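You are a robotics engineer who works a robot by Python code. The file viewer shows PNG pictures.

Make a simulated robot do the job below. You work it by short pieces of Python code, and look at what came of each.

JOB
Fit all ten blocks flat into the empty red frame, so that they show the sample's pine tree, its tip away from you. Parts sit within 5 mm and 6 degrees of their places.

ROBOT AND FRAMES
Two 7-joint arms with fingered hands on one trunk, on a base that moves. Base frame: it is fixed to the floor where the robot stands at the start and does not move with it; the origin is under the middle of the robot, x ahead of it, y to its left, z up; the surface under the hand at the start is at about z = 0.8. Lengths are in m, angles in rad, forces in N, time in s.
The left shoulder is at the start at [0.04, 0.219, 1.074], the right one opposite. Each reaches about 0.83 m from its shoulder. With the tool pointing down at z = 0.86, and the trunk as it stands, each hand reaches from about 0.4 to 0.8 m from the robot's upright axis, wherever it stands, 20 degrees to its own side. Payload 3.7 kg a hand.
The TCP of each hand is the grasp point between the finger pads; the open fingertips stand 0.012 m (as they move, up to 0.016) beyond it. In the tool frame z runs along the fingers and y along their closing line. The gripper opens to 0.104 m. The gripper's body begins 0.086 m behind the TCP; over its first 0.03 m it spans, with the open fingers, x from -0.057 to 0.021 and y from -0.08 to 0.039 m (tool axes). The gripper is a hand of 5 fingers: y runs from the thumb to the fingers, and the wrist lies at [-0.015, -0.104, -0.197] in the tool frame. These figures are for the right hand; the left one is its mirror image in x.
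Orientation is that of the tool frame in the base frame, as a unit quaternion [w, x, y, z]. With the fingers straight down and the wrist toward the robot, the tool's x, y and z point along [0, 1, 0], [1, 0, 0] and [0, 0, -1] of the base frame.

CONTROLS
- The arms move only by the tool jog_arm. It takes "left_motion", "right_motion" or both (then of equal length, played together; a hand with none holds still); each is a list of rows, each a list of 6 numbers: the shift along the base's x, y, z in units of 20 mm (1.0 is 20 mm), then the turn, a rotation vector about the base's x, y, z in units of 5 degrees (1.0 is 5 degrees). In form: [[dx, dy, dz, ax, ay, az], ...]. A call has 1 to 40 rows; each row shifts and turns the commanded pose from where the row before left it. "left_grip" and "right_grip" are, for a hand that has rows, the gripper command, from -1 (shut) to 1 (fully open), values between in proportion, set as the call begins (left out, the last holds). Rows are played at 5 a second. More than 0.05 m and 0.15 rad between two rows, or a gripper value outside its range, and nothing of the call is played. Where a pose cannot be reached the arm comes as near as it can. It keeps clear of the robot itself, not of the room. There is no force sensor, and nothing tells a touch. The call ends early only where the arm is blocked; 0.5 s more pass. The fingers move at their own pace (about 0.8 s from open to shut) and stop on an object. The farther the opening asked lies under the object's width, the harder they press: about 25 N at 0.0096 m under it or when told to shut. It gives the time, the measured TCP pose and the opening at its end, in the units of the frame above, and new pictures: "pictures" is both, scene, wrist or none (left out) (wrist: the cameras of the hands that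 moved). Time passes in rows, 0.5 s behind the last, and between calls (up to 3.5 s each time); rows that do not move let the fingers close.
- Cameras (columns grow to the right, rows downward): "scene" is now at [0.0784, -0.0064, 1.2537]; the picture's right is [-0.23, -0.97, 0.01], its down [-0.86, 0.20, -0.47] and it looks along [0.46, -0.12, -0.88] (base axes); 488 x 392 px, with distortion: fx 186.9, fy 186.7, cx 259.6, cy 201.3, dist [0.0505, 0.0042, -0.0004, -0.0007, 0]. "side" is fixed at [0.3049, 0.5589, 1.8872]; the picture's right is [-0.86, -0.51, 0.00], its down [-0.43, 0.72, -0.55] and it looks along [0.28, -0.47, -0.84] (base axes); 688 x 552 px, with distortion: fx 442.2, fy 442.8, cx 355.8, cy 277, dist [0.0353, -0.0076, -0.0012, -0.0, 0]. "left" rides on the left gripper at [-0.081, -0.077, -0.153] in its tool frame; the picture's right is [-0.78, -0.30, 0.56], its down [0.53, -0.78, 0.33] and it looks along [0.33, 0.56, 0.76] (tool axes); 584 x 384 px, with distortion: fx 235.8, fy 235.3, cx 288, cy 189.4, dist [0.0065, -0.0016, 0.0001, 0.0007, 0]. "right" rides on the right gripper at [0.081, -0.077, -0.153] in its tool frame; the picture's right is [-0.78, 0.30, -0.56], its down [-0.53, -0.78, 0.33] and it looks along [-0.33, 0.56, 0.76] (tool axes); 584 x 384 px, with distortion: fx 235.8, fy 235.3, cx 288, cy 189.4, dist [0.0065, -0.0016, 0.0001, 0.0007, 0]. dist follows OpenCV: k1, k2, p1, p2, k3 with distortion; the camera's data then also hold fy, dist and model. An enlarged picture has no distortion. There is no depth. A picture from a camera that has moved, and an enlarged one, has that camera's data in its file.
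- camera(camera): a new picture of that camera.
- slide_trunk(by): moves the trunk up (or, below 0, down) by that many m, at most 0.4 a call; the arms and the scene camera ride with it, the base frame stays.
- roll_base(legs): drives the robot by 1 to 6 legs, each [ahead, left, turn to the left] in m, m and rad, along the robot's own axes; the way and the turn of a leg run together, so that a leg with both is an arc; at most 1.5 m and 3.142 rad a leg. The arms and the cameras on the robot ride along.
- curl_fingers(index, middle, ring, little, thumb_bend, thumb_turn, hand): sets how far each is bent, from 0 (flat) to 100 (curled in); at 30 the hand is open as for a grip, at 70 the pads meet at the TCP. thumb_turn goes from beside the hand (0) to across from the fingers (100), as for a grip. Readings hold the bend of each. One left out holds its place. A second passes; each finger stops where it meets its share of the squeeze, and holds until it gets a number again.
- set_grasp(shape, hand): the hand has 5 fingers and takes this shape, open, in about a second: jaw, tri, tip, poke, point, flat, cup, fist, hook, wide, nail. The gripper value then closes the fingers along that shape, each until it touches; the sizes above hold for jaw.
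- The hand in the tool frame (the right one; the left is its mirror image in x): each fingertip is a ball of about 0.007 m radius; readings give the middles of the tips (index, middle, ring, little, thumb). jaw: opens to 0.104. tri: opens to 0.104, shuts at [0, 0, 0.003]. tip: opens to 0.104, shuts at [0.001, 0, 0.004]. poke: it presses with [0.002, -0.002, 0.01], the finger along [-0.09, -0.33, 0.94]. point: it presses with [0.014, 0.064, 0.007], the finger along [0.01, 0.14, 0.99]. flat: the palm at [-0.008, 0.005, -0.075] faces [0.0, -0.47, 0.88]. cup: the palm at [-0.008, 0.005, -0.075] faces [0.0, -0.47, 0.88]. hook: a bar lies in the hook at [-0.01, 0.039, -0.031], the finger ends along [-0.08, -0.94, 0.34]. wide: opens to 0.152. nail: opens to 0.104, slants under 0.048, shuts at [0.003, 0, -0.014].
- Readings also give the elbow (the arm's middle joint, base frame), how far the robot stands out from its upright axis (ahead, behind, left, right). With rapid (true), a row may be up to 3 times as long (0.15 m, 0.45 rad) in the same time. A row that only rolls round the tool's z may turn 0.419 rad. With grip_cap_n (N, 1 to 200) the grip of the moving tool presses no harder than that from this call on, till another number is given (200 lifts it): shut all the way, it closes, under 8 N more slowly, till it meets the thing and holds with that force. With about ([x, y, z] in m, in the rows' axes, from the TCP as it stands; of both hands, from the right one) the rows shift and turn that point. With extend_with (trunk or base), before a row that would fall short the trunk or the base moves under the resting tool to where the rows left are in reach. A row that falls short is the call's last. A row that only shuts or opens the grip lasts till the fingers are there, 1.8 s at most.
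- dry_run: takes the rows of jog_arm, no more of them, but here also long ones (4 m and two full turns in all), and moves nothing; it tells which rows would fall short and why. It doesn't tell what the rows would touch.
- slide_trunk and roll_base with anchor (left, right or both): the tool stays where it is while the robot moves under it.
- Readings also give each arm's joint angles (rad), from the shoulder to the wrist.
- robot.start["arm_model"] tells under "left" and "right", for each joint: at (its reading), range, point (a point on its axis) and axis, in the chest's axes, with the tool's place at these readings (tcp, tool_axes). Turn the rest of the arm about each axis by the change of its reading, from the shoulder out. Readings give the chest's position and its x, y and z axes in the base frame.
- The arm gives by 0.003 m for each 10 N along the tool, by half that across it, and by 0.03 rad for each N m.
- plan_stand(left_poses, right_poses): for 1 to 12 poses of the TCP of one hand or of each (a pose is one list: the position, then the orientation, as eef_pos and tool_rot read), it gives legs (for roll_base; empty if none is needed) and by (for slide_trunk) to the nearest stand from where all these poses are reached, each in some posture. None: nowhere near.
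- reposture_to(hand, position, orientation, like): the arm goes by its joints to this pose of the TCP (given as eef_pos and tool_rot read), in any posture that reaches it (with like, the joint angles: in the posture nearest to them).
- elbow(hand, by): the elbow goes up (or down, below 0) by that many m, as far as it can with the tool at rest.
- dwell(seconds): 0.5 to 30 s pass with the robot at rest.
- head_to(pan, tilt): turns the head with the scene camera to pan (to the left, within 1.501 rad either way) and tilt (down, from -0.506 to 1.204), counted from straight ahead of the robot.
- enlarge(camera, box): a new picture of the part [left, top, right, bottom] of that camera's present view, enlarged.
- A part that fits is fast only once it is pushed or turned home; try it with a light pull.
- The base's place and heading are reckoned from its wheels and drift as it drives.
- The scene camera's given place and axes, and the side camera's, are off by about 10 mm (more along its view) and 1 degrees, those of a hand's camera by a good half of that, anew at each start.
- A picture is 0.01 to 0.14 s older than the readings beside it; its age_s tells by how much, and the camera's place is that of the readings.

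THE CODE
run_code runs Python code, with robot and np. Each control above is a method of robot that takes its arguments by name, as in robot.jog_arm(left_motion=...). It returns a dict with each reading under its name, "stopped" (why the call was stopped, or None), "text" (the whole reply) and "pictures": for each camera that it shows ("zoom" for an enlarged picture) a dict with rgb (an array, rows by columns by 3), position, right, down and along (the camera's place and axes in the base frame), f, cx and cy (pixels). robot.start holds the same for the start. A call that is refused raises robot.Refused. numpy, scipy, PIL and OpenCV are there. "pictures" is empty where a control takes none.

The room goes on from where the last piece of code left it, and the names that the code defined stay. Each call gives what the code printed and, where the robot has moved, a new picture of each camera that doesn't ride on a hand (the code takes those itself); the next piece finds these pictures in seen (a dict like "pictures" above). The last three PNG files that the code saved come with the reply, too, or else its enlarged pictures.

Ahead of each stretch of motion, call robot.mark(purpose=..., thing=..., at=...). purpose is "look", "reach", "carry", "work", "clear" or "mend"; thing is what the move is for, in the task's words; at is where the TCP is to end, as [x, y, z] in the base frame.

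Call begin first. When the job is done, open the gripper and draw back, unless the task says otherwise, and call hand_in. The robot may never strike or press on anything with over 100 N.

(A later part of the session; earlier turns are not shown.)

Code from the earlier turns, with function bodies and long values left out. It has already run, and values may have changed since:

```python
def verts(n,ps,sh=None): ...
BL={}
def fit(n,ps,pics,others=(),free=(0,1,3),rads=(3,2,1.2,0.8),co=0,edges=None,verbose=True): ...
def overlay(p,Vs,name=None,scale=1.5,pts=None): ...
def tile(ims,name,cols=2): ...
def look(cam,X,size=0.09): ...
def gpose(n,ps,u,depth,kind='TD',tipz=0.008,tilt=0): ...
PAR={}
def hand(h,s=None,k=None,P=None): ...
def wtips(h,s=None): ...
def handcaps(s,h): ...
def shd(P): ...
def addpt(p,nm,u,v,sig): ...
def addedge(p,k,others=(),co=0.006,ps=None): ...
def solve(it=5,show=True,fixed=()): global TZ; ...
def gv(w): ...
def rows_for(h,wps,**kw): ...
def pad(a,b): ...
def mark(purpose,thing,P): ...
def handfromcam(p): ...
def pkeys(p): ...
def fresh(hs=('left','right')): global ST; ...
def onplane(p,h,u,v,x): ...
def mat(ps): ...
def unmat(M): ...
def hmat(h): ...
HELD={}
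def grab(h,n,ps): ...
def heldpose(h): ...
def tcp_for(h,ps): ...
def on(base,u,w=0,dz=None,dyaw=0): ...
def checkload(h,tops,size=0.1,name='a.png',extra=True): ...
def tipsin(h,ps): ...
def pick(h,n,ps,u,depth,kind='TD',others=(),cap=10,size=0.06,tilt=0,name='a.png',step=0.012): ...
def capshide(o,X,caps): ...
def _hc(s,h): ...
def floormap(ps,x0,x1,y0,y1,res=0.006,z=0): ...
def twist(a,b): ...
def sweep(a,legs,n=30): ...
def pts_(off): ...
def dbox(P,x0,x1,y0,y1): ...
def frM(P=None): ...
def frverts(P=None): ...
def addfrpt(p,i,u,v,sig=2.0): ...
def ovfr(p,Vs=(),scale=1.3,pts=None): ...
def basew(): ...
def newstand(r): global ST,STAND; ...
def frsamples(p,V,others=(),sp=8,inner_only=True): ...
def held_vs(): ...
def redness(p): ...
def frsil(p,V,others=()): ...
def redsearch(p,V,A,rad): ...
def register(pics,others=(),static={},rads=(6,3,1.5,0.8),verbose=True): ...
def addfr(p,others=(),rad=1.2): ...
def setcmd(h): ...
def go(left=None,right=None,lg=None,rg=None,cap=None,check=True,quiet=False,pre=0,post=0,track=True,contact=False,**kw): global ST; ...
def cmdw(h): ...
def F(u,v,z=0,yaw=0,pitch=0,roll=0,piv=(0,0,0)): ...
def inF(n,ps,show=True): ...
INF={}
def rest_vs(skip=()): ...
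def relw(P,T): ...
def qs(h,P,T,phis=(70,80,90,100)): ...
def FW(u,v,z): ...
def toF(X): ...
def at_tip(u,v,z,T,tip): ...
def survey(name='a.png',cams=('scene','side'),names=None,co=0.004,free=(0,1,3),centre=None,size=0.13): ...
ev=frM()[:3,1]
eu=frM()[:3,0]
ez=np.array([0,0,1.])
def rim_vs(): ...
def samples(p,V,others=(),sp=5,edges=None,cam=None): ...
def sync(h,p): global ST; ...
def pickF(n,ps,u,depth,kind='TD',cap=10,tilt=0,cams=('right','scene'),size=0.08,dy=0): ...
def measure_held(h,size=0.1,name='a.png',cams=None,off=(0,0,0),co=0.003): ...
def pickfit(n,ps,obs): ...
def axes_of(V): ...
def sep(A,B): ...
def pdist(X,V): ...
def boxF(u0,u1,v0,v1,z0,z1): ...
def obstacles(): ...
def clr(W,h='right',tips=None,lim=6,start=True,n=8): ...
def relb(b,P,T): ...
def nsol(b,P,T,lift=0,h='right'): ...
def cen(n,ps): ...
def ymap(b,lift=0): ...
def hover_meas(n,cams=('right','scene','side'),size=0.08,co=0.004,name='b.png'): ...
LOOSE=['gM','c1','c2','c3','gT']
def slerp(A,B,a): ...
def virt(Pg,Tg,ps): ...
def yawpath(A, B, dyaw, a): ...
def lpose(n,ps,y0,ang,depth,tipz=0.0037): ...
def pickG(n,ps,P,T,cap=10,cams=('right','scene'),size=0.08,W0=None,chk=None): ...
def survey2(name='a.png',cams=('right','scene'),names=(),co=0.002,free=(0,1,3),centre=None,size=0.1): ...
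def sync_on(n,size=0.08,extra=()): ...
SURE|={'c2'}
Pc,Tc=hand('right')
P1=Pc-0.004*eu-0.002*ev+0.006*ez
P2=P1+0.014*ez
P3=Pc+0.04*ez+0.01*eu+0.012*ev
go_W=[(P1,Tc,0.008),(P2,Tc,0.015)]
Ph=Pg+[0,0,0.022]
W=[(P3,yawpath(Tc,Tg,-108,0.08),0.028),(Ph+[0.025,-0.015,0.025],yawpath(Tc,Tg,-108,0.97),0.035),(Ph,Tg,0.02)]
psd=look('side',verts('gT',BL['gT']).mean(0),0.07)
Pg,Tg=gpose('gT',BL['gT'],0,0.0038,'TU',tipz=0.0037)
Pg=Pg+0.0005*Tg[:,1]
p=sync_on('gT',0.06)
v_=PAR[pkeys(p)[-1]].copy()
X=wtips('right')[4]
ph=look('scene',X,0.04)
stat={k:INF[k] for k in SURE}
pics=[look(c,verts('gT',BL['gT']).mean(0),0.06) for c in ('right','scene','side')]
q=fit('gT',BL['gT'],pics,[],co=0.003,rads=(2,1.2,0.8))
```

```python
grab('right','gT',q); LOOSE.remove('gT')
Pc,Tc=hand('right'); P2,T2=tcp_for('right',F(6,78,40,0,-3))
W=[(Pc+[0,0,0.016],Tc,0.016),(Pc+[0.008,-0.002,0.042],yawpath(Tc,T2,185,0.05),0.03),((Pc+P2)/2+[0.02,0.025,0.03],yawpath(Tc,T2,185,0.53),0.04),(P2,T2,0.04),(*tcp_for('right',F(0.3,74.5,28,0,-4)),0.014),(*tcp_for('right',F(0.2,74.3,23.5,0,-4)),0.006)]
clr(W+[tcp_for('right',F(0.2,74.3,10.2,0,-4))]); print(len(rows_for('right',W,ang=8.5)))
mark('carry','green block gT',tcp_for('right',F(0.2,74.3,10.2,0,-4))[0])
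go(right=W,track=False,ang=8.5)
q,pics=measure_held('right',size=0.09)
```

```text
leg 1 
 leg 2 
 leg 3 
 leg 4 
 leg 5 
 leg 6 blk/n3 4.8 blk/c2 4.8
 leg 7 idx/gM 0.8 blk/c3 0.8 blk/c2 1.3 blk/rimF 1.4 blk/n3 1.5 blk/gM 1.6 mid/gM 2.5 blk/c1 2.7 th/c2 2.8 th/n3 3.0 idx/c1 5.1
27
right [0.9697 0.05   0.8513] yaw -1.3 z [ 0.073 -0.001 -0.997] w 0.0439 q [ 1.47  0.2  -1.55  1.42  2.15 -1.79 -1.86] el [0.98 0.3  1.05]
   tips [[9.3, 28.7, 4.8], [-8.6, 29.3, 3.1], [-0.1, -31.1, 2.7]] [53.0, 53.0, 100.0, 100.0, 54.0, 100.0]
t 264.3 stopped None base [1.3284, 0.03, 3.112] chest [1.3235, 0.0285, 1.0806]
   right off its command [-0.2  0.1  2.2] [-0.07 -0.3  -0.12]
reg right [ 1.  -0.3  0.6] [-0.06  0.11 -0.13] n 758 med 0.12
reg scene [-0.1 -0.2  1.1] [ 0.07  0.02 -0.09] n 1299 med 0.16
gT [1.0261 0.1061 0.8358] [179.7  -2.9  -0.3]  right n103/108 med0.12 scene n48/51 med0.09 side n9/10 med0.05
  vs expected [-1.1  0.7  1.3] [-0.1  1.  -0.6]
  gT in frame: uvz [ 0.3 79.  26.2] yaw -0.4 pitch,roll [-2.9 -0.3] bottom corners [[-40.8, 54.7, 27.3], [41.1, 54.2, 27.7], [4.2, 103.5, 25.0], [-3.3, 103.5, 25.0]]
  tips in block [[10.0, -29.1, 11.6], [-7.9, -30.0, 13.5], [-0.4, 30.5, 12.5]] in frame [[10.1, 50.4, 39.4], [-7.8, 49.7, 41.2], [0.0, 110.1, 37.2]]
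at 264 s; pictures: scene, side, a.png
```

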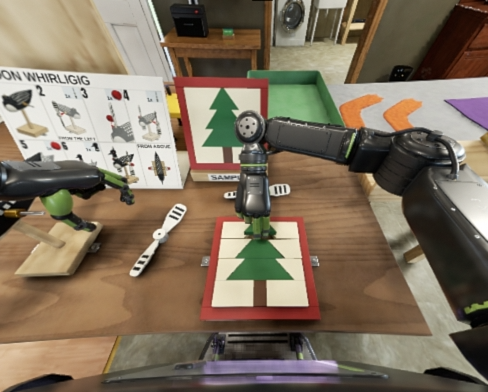

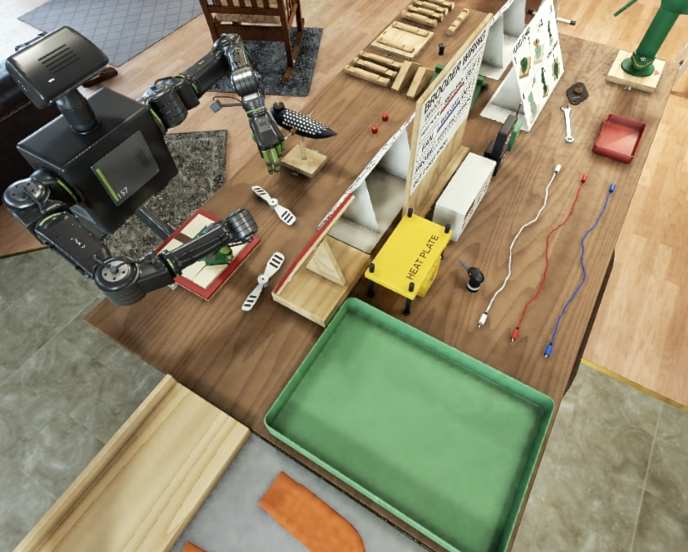

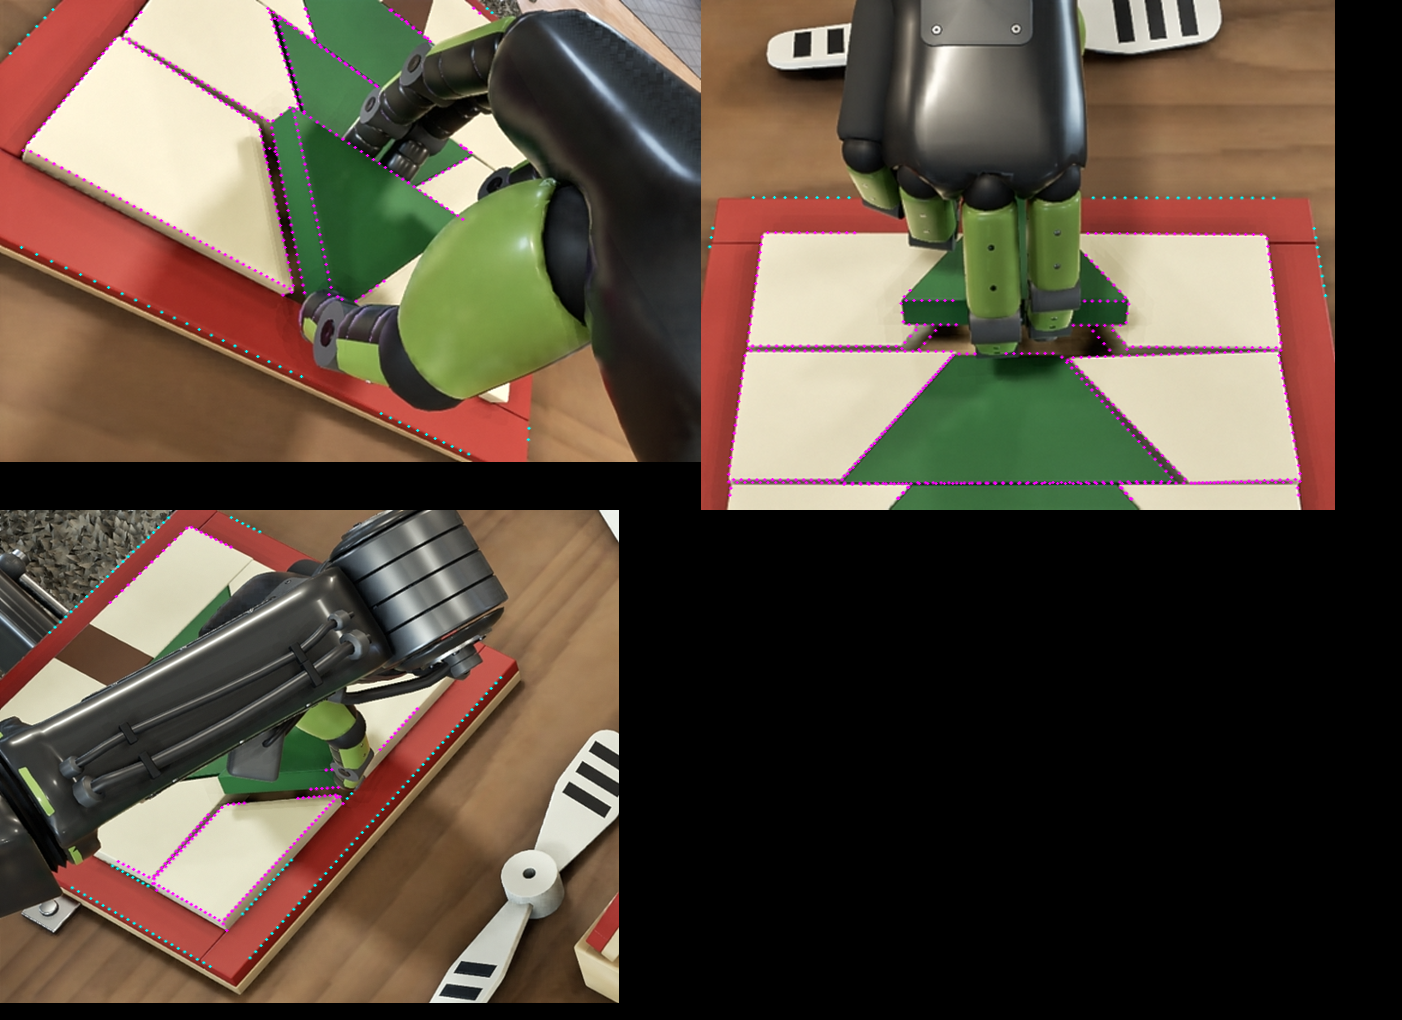

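```python
W=[(*tcp_for('right',F(0.3,74.7,20.5,-0.3,-4)),0.005)]
clr(W); go(right=W,track=False,contact=True)
q,pics=measure_held('right',size=0.09); clr([tcp_for('right',unmat(mat(q)-np.outer([0,0,0.008,0],[0,0,0,1])))])
```

```text
leg 1 blk/c2 1.8 blk/n3 2.0 blk/c3 5.2 blk/gM 5.3 blk/c1 5.3
right [0.9739 0.0486 0.8457] yaw -1.3 z [ 0.089 -0.008 -0.996] w 0.0432 q [ 1.45  0.2  -1.56  1.42  2.15 -1.78 -1.87] el [0.98 0.3  1.05]
   tips [[9.3, 28.7, 4.8], [-8.6, 29.3, 3.1], [-0.1, -31.1, 2.7]] [53.0, 53.0, 100.0, 100.0, 54.0, 100.0]
t 265.0 stopped None base [1.3284, 0.03, 3.112] chest [1.3234, 0.0285, 1.0806]
   right off its command [-0.5 -1.8  2.1] [-0.07 -0.12 -0.18]
reg right [ 0.8 -0.   0.2] [-0.18  0.06 -0.25] n 755 med 0.11
reg scene [-0.1 -0.3  1.2] [ 0.06  0.02 -0.08] n 1286 med 0.16
gT [1.0297 0.1042 0.8299] [180.5  -4.2   0.2]  right n95/101 med0.06 scene n48/50 med0.07 side n4/4 med0.03
  vs expected [ 0.1 -0.4 -0.2] [ 0.8 -0.4  0.1]
  gT in frame: uvz [-1.5 75.3 20.3] yaw 0.4 pitch,roll [-4.2  0.2] bottom corners [[-42.3, 50.5, 22.3], [39.6, 51.1, 21.9], [2.0, 99.8, 18.5], [-5.4, 99.8, 18.6]]
  tips in block [[10.0, -29.2, 11.6], [-7.9, -29.9, 13.4], [0.4, 30.6, 13.0]] in frame [[8.8, 47.1, 34.0], [-9.1, 46.4, 35.9], [-1.3, 106.7, 31.0]]
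 leg 1 blk/n3 -0.5 blk/rimF 1.4 blk/c3 1.5 blk/c2 1.8 idx/gM 1.9 th/n3 2.6 blk/gM 2.8 mid/gM 3.8 blk/c1 4.0 th/c2 4.2
at 265 s; pictures: scene, side, a.png
```

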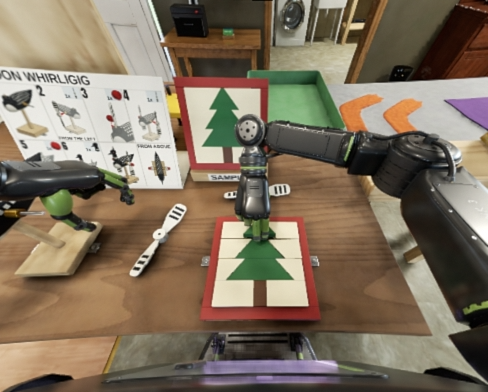

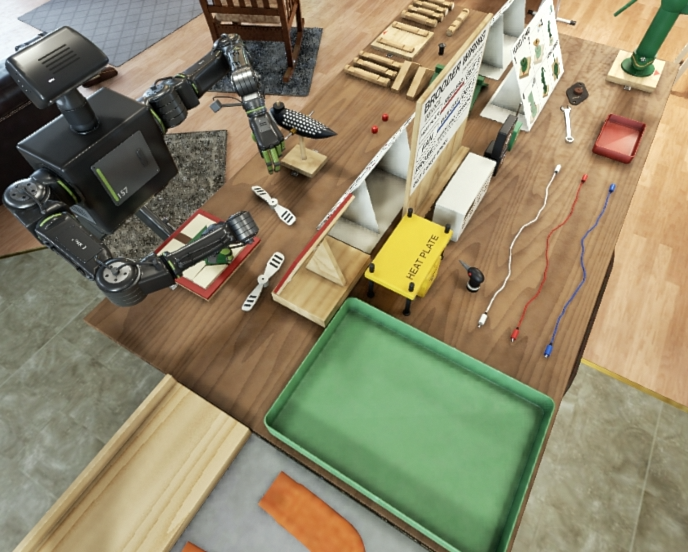

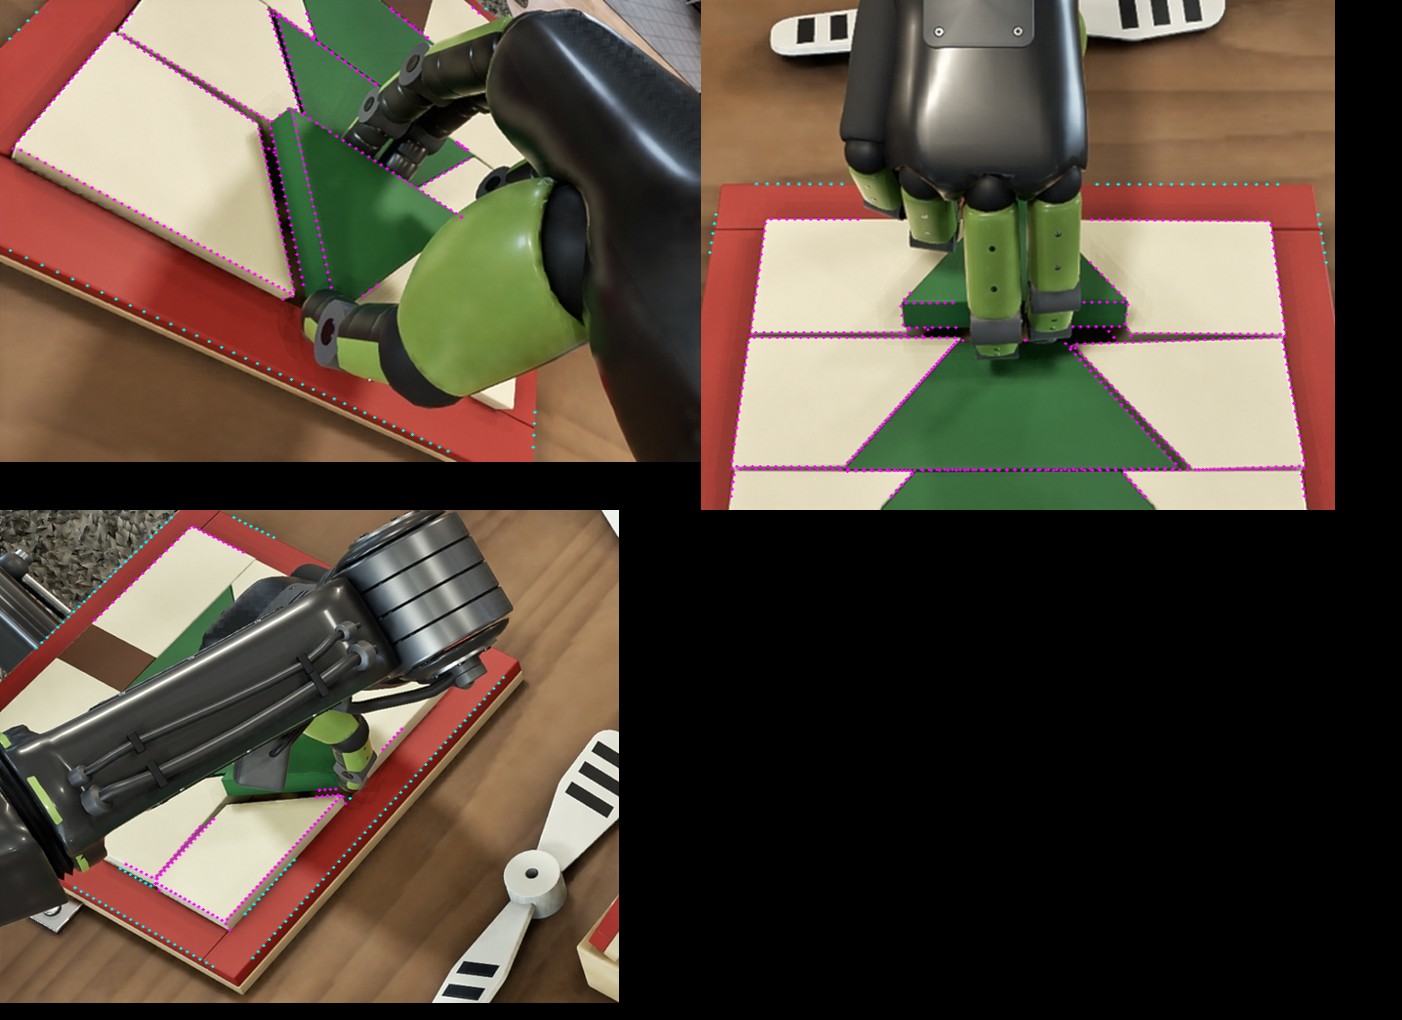

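```python
W=[(*tcp_for('right',F(0.3,74.6,19.7,0.0,-4.2,0.2)),0.005)]
clr(W); go(right=W,track=False,contact=True)
q,pics=measure_held('right',size=0.09); clr([tcp_for('right',unmat(mat(q)-np.outer([0,0,0.0075,0],[0,0,0,1])))])
```

```text
leg 1 blk/n3 1.2 blk/c2 1.9 blk/gM 4.5 blk/c1 4.5 blk/c3 4.6
right [0.9745 0.0517 0.8451] yaw -1.7 z [ 0.088 -0.007 -0.996] w 0.0432 q [ 1.45  0.21 -1.55  1.43  2.15 -1.78 -1.86] el [0.98 0.31 1.04]
   tips [[9.3, 28.7, 4.8], [-8.6, 29.3, 3.1], [-0.1, -31.1, 2.7]] [53.0, 53.0, 100.0, 100.0, 54.0, 100.0]
t 265.5 stopped None base [1.3284, 0.03, 3.112] chest [1.3235, 0.0286, 1.0806]
   right off its command [-0.7 -1.   2.2] [-0.01  0.03 -0.15]
reg right [ 1.6 -0.1  0.2] [-0.16  0.22 -0.13] n 724 med 0.11
reg scene [-0.  -0.2  1.1] [ 0.06  0.01 -0.08] n 1278 med 0.17
gT [1.0308 0.1065 0.8298] [180.1  -4.8   0.2]  right n95/100 med0.08 scene n49/51 med0.12 side n5/5 med0.04
  vs expected [ 0.1 -0.1 -0.2] [ 0.1 -0.6  0.1]
  gT in frame: uvz [ 0.7 74.2 20.3] yaw 0.0 pitch,roll [-4.8  0.2] bottom corners [[-40.2, 49.7, 22.5], [41.7, 49.7, 22.2], [4.4, 98.7, 18.2], [-3.0, 98.7, 18.2]]
  tips in block [[10.0, -29.3, 11.5], [-7.9, -29.9, 13.3], [0.6, 30.5, 13.5]] in frame [[10.8, 46.0, 34.2], [-7.1, 45.6, 36.1], [1.3, 105.8, 31.1]]
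 leg 1 blk/c3 0.7 blk/c2 1.0 blk/gM 1.6 blk/rimF 1.7 blk/n3 2.0 blk/c1 2.6 idx/gM 2.6 th/c2 2.6 th/n3 3.7 mid/gM 4.5
at 266 s; pictures: scene, side, a.png
```

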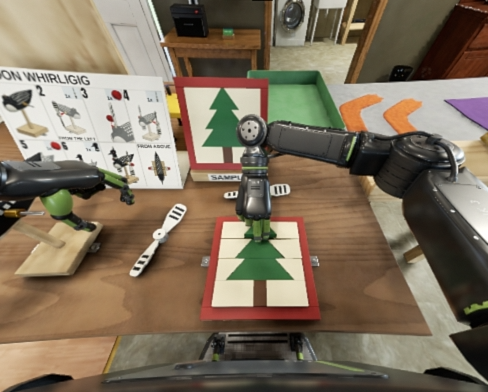

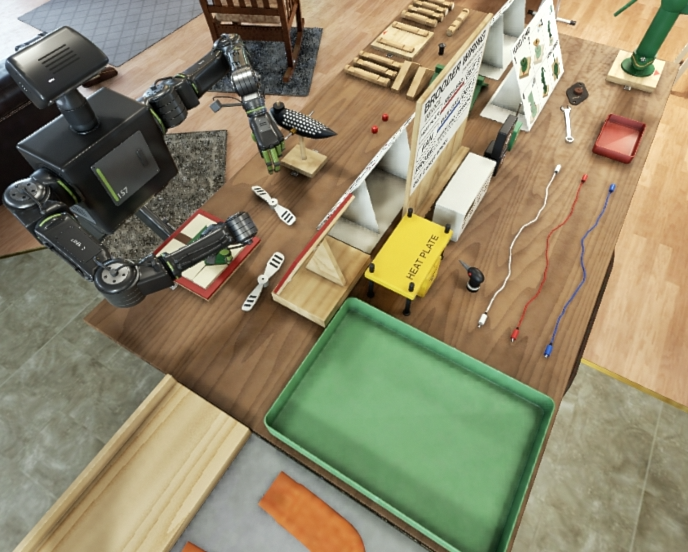

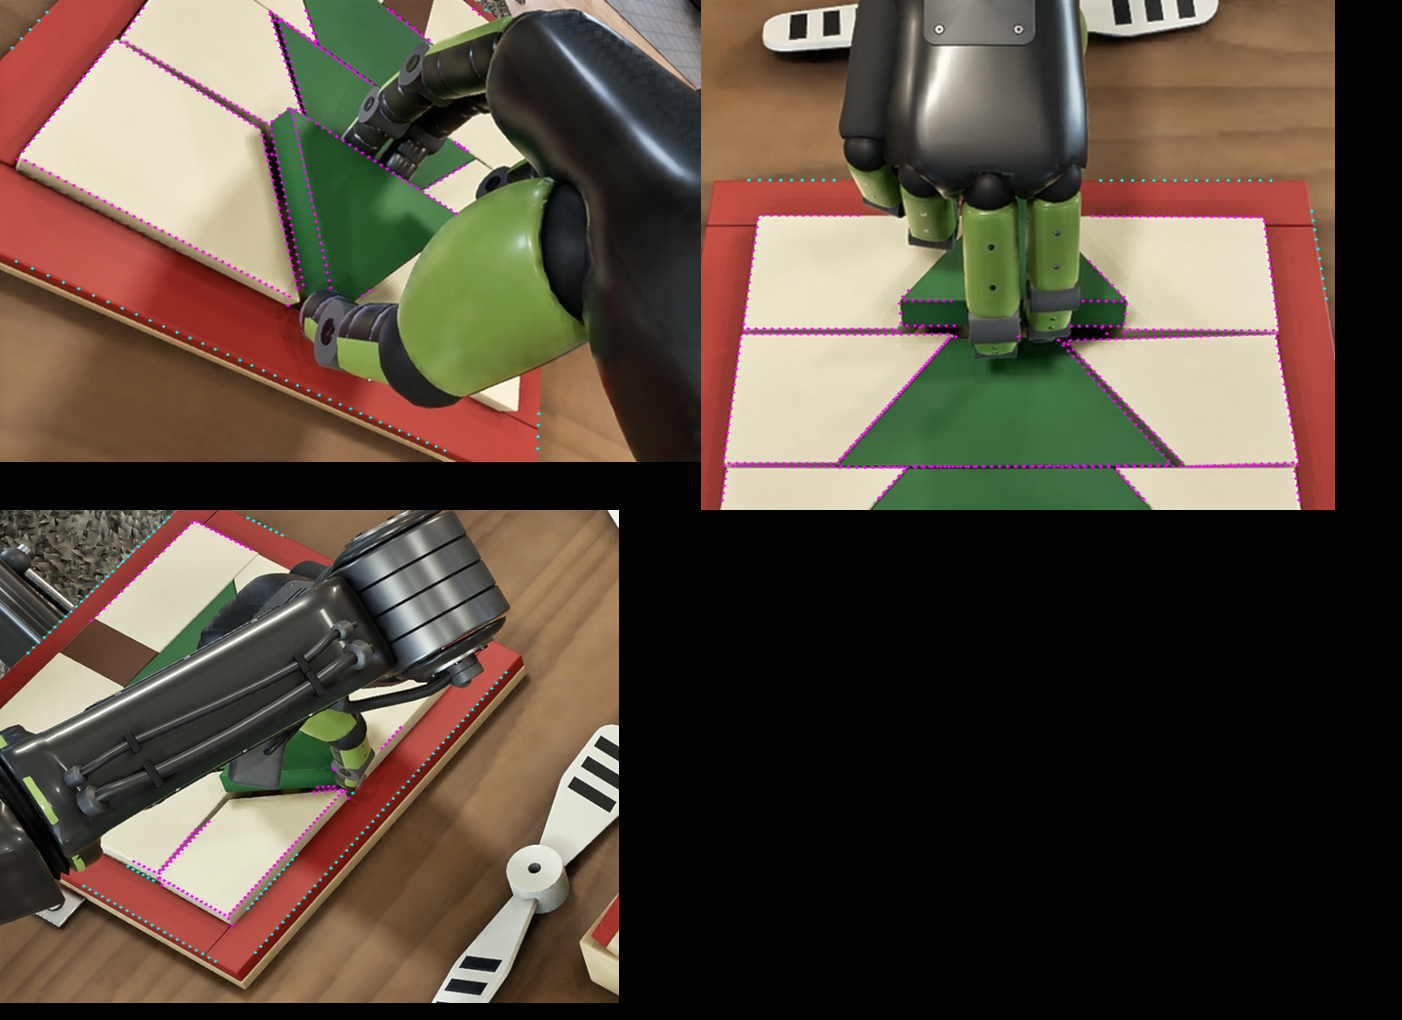

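```python
ps=heldpose('right'); qf,_=inF('gT',ps,False); yw=np.degrees(qf[3])-90; pt,rl=np.degrees(qf[4:])
go(right=[(*tcp_for('right',F(0.4,74.6,16.2,yw,pt,rl)),0.003)],track=False,contact=True)
q,pics=measure_held('right',size=0.09); clr([tcp_for('right',unmat(mat(q)-np.outer([0,0,0.004,0],[0,0,0,1])))])
O=obstacles(); Vd=verts('gT',q)-[0,0,0.004]; gaps={k:sep(Vd,O[k])*1000 for k in ('c3','gM','c1','n3','c2','rimF')}; print({k:round(v,1) for k,v in gaps.items()})
if min(gaps.values())>0.5:
    Pc,Tc=hand('right'); zi=toF(wtips('right')[:2])[:,2].min()
    go(right=[(Pc-(zi-25.8)/1000*ez,Tc,0.003)],track=False,contact=True)
    q,pics=measure_held('right',size=0.09)
```

```text
right [0.9745 0.0503 0.8418] yaw -1.8 z [ 0.089 -0.01  -0.996] w 0.0432 q [ 1.44  0.21 -1.56  1.43  2.15 -1.78 -1.86] el [0.98 0.31 1.04]
   tips [[9.3, 28.7, 4.8], [-8.6, 29.3, 3.1], [-0.1, -31.1, 2.7]] [53.0, 53.0, 100.0, 100.0, 54.0, 100.0]
t 266.3 stopped None base [1.3284, 0.03, 3.112] chest [1.3235, 0.0285, 1.0806]
   right off its command [ 0.3 -1.5  2.8] [-0.14 -0.07 -0.23]
reg right [ 0.7 -0.6  0.6] [-0.08 -0.   -0.15] n 751 med 0.10
reg scene [0.  0.  1.1] [ 0.09  0.01 -0.07] n 1281 med 0.16
gT [1.0314 0.1066 0.8256] [-179.6   -4.1   -0.8]  right n100/116 med0.14 scene n49/52 med0.17
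  vs expected [0.1 0.  0. ] [ 0.3  0.7 -1. ]
  gT in frame: uvz [ 0.9 73.6 16.1] yaw 0.4 pitch,roll [-4.1 -0.8] bottom corners [[-39.9, 48.8, 17.3], [41.9, 49.4, 18.4], [4.4, 98.2, 14.4], [-3.0, 98.1, 14.3]]
  tips in block [[10.1, -29.1, 11.7], [-7.8, -29.6, 13.8], [0.9, 30.8, 13.1]] in frame [[10.9, 45.6, 30.0], [-7.0, 45.1, 31.9], [1.4, 105.3, 26.9]]
 leg 1 blk/c3 -0.1 blk/c2 1.0 blk/gM 1.1 th/c2 1.8 idx/gM 1.9 blk/c1 2.2 blk/n3 2.3 blk/rimF 2.5 th/n3 3.1 mid/gM 3.8 idx/c1 5.7
{'c3': np.float64(-0.1), 'gM': np.float64(1.1), 'c1': np.float64(2.2), 'n3': np.float64(2.3), 'c2': np.float64(1.0), 'rimF': np.float64(2.5)}
at 266 s; pictures: scene, side, a.png
```

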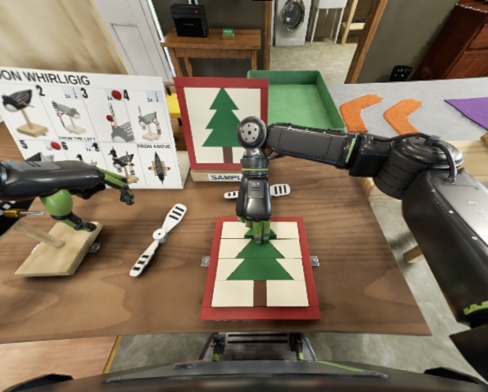

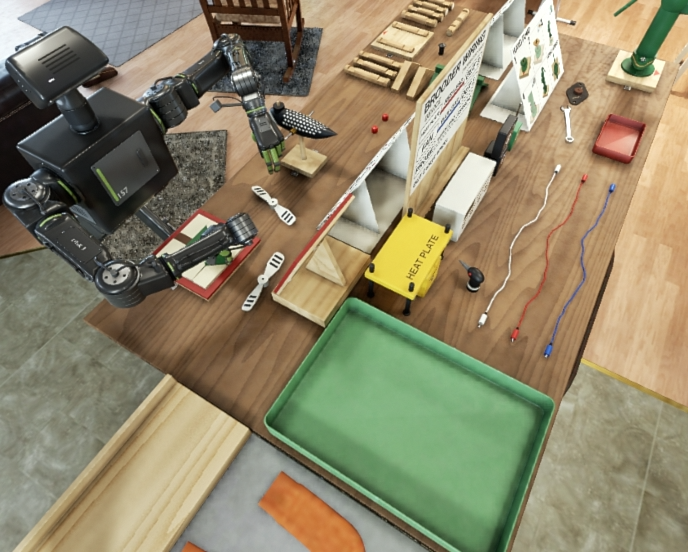

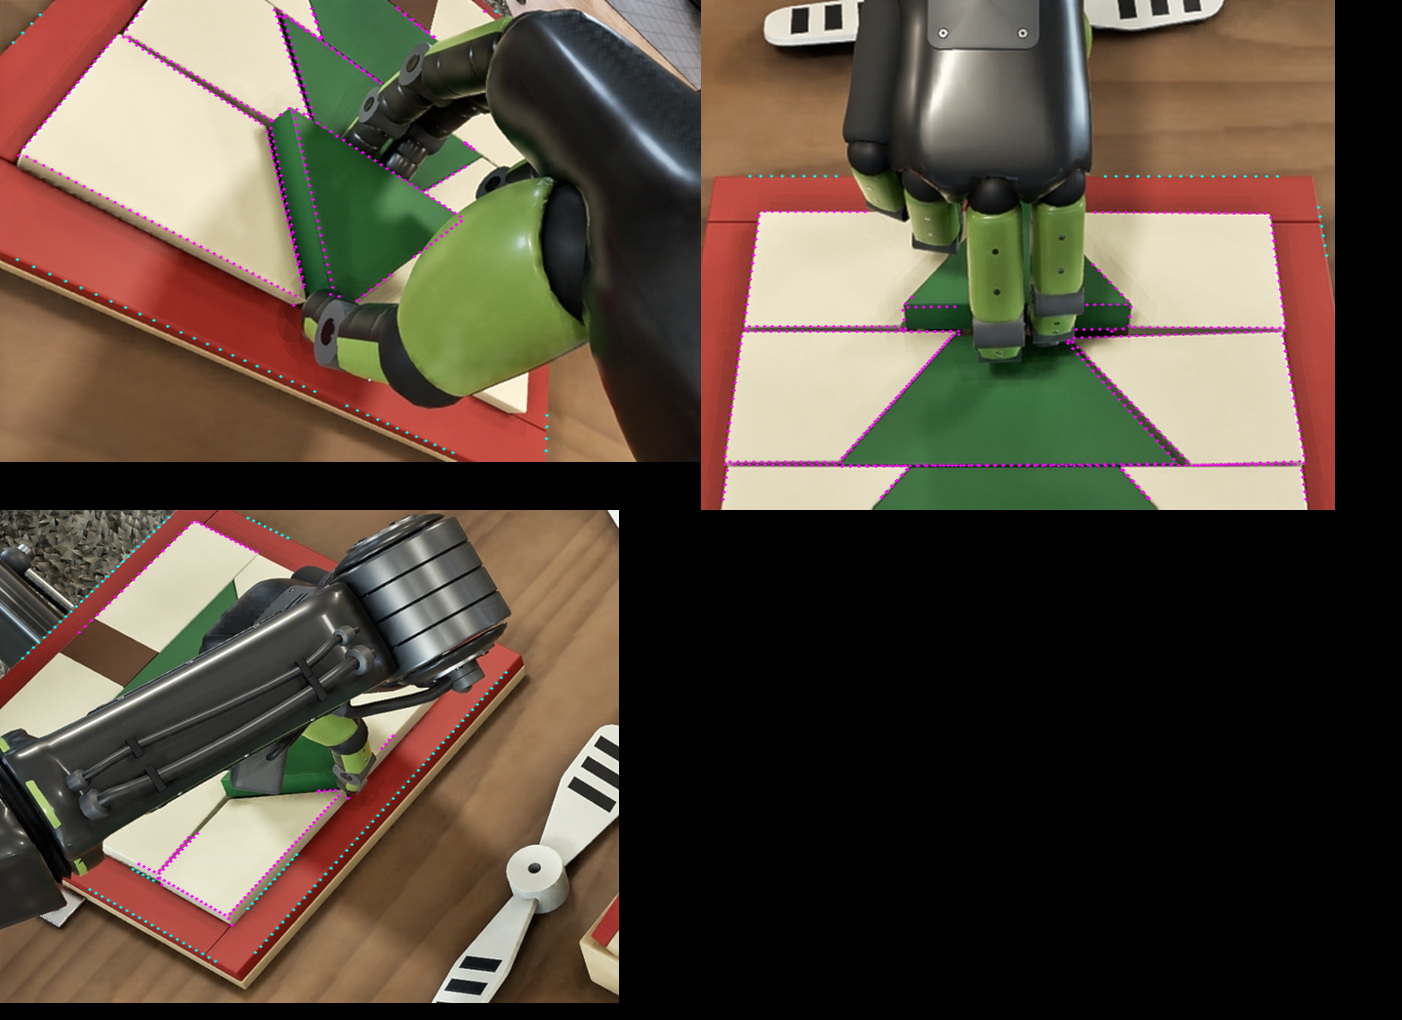

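```python
ps=heldpose('right'); qf,_=inF('gT',ps,False); pt,rl=np.degrees(qf[4:])
W=[(*tcp_for('right',F(0.3,75.0,16.2,-0.2,pt,rl)),0.003),(*tcp_for('right',F(0.3,75.0,16.0,-0.2,pt,rl)),0.003),(*tcp_for('right',F(0.3,75.0,12.1,-0.2,pt,rl)),0.002)]
clr(W); go(right=W,track=False,contact=True)
q,pics=measure_held('right',size=0.09)
```

```text
leg 1 blk/c3 0.3 blk/c2 1.3 blk/n3 1.4 blk/gM 1.4 blk/c1 2.4 th/c2 5.0 blk/rimF 5.2 th/n3 5.9 idx/gM 6.0
 leg 2 blk/c2 1.3 blk/n3 1.3 blk/c3 1.6 blk/gM 2.4 blk/c1 3.3 blk/rimF 5.1 th/c2 5.5 idx/gM 5.8
 leg 3 blk/c2 1.1 blk/n3 1.1 blk/rimF 1.2 blk/c3 1.6 idx/gM 1.9 blk/gM 2.3 th/c2 2.8 blk/c1 3.3 th/n3 3.7 mid/gM 3.8
right [0.9737 0.0493 0.8378] yaw -2.3 z [ 0.09  -0.007 -0.996] w 0.0432 q [ 1.43  0.21 -1.56  1.42  2.14 -1.77 -1.86] el [0.98 0.31 1.04]
   tips [[9.3, 28.7, 4.8], [-8.6, 29.3, 3.1], [-0.1, -31.1, 2.7]] [53.0, 53.0, 100.0, 100.0, 54.0, 100.0]
t 267.4 stopped None base [1.3284, 0.03, 3.112] chest [1.3235, 0.0285, 1.0806]
   right off its command [ 0.1 -1.7  2.4] [ 0.07 -0.1  -0.1 ]
reg right [-0.5 -0.3  0.7] [-0.13  0.13 -0.17] n 754 med 0.10
reg scene [-0.1 -0.   1.1] [ 0.09  0.02 -0.09] n 1288 med 0.14
gT [1.0296 0.1059 0.8214] [179.9  -3.4  -0.4]  right n73/89 med0.19 scene n49/51 med0.15
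  vs expected [-0.5 -0.   0.5] [-0.1  0.8  0.5]
  gT in frame: uvz [ 0.1 75.4 11.9] yaw -0.2 pitch,roll [-3.4 -0.4] bottom corners [[-40.9, 51.0, 13.0], [41.0, 50.7, 13.6], [3.9, 99.9, 10.5], [-3.5, 99.9, 10.4]]
  tips in block [[10.0, -29.4, 11.7], [-7.9, -29.8, 13.6], [0.8, 30.5, 12.1]] in frame [[10.0, 46.7, 25.3], [-7.9, 46.4, 27.2], [1.0, 106.6, 22.2]]
at 267 s; pictures: scene, side, a.png
```

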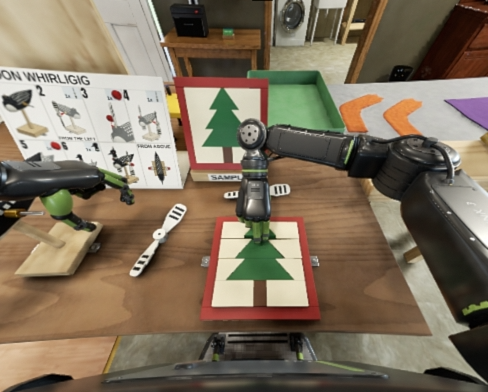

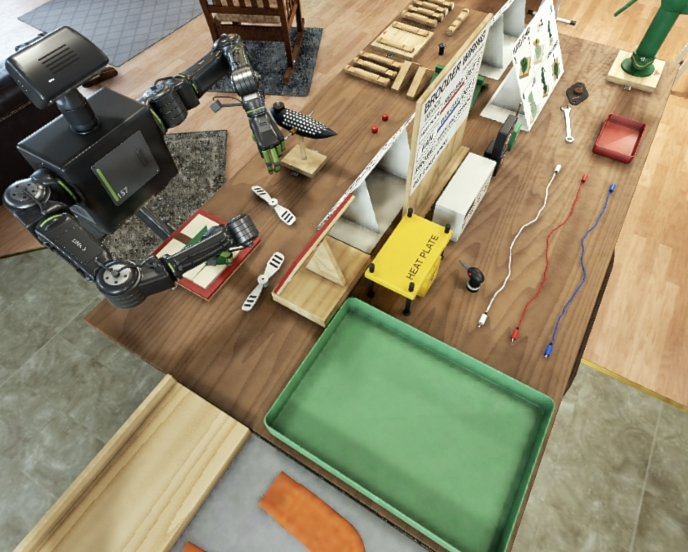

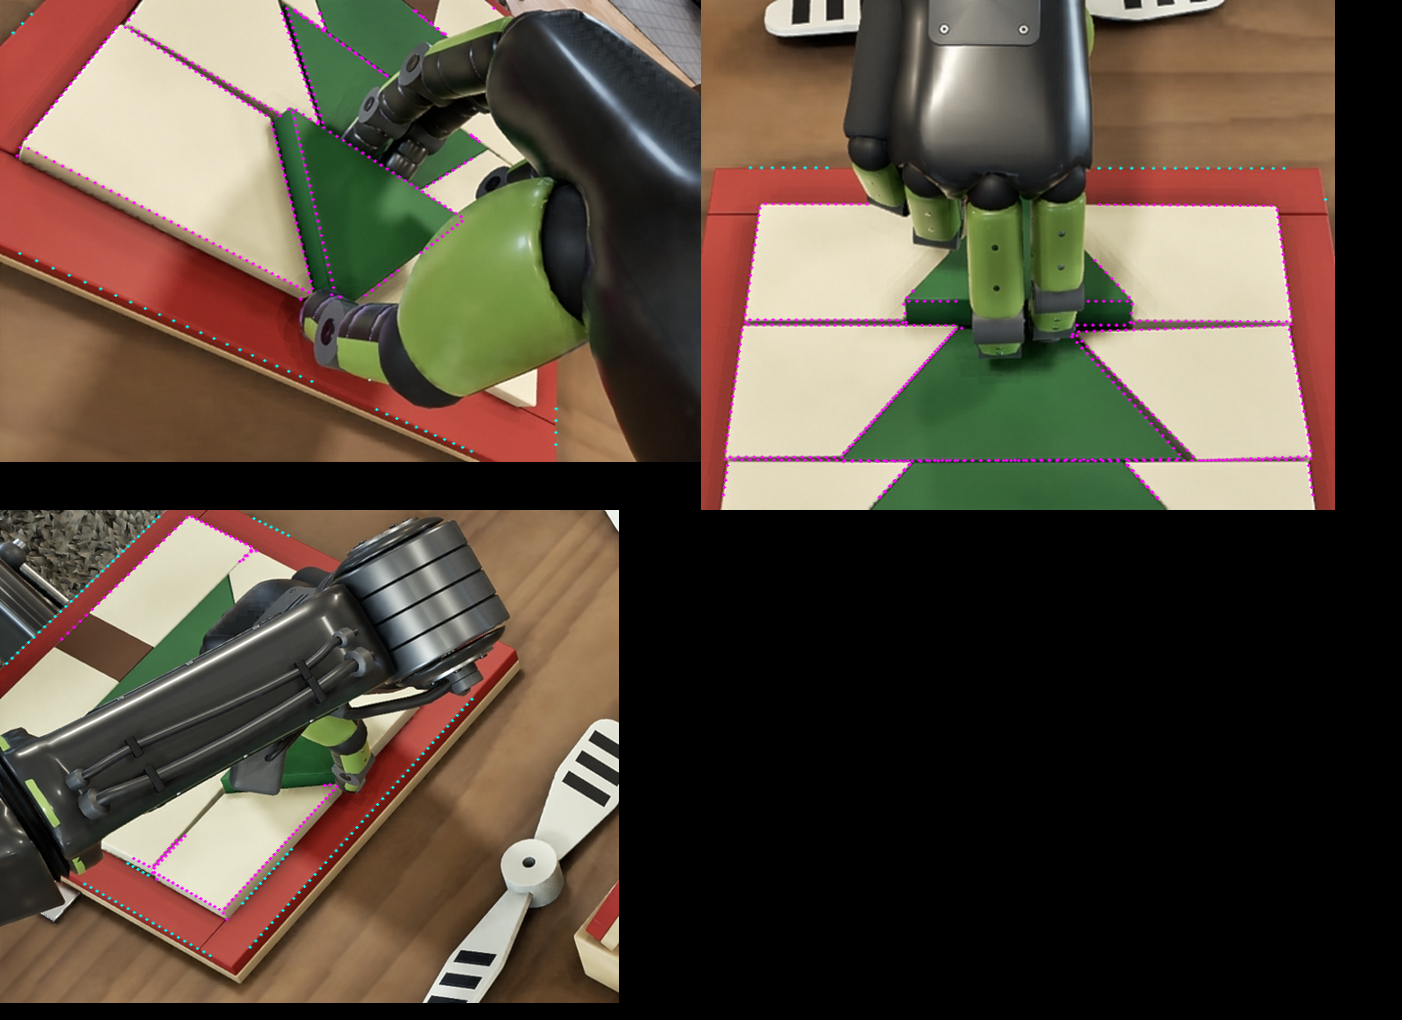

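```python
Pc,Tc=hand('right')
go(right=[(Pc-0.0017*ev,Tc,0.003)],track=False,contact=True)
q,pics=measure_held('right',size=0.09,name='b.png')
qf,Vf=inF('gT',q,False)
assert Vf[6:,1].max()<99.3 and Vf[4:6,2].max()<15.5, 'not ready'
mark('clear','green block gT',hand('right')[0])
go(right=[],rg=gv(0.057)); HELD.pop('right'); INF['gT']=F(0.2,74.5,0)
pics=survey2('a.png',cams=('right','scene','side'),names=['gT'],centre=FW(0,70,15),free=range(6),co=0.002,size=0.08); inF('gT',INF['gT']);
```

```text
right [0.9751 0.0508 0.837 ] yaw -2.3 z [ 0.09  -0.008 -0.996] w 0.0432 q [ 1.43  0.21 -1.56  1.42  2.14 -1.77 -1.86] el [0.98 0.31 1.04]
   tips [[9.3, 28.7, 4.8], [-8.6, 29.3, 3.1], [-0.1, -31.1, 2.7]] [53.0, 53.0, 100.0, 100.0, 54.0, 100.0]
t 267.8 stopped None base [1.3284, 0.03, 3.112] chest [1.3235, 0.0285, 1.0806]
   right off its command [-0.4 -0.6  1.5] [ 0.   -0.13 -0.13]
reg right [1.1 0.3 0.5] [-0.14  0.06 -0.15] n 737 med 0.10
reg scene [-0.1 -0.2  1.1] [ 0.07  0.02 -0.09] n 1287 med 0.15
gT [1.0304 0.1062 0.8218] [179.4  -2.2   0.3]  right n68/73 med0.15 scene n37/43 med0.22
  vs expected [-0.4  0.1  0.5] [-0.5  1.1  0.7]
  gT in frame: uvz [ 0.5 74.6 12.3] yaw -0.7 pitch,roll [-2.2  0.3] bottom corners [[-40.7, 50.6, 13.5], [41.1, 49.6, 13.1], [4.5, 99.2, 11.3], [-3.0, 99.2, 11.4]]
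  tips in block [[10.0, -29.4, 11.8], [-7.9, -30.0, 13.6], [0.3, 30.4, 11.0]] in frame [[10.2, 45.6, 25.2], [-7.7, 45.3, 27.1], [1.2, 105.4, 22.1]]
right [0.975  0.0507 0.8371] yaw -2.3 z [ 0.09  -0.008 -0.996] w 0.0575 q [ 1.43  0.21 -1.56  1.42  2.14 -1.77 -1.86] el [0.98 0.31 1.04]
   tips [[9.2, 36.1, 4.5], [-8.1, 36.2, 3.5], [-0.1, -37.3, 3.4]] [48.0, 48.0, 96.0, 98.0, 48.0, 100.0]
t 269.1 stopped None base [1.3284, 0.03, 3.112] chest [1.3235, 0.0285, 1.0806]
reg right [0.9 0.2 0.7] [-0.13  0.08 -0.14] n 829 med 0.10
reg scene [-0.2 -0.2  1.2] [ 0.07  0.03 -0.1 ] n 1295 med 0.16
  gT u -2.2 v 74.6 z 0.0 yaw 0.3 [-0.5  1.2]
  tips [[10.0, 38.2, 26.2], [-7.3, 38.3, 27.3], [1.2, 111.4, 20.8]]
  gT in frame: uvz [-2.2 74.6  0. ] yaw 0.3 pitch,roll [-0.5  1.2] bottom corners [[-43.0, 49.8, 1.2], [38.8, 50.2, -0.6], [1.4, 99.2, -0.3], [-6.1, 99.1, -0.1]]
at 269 s; pictures: scene, side, b.png, a.png
```

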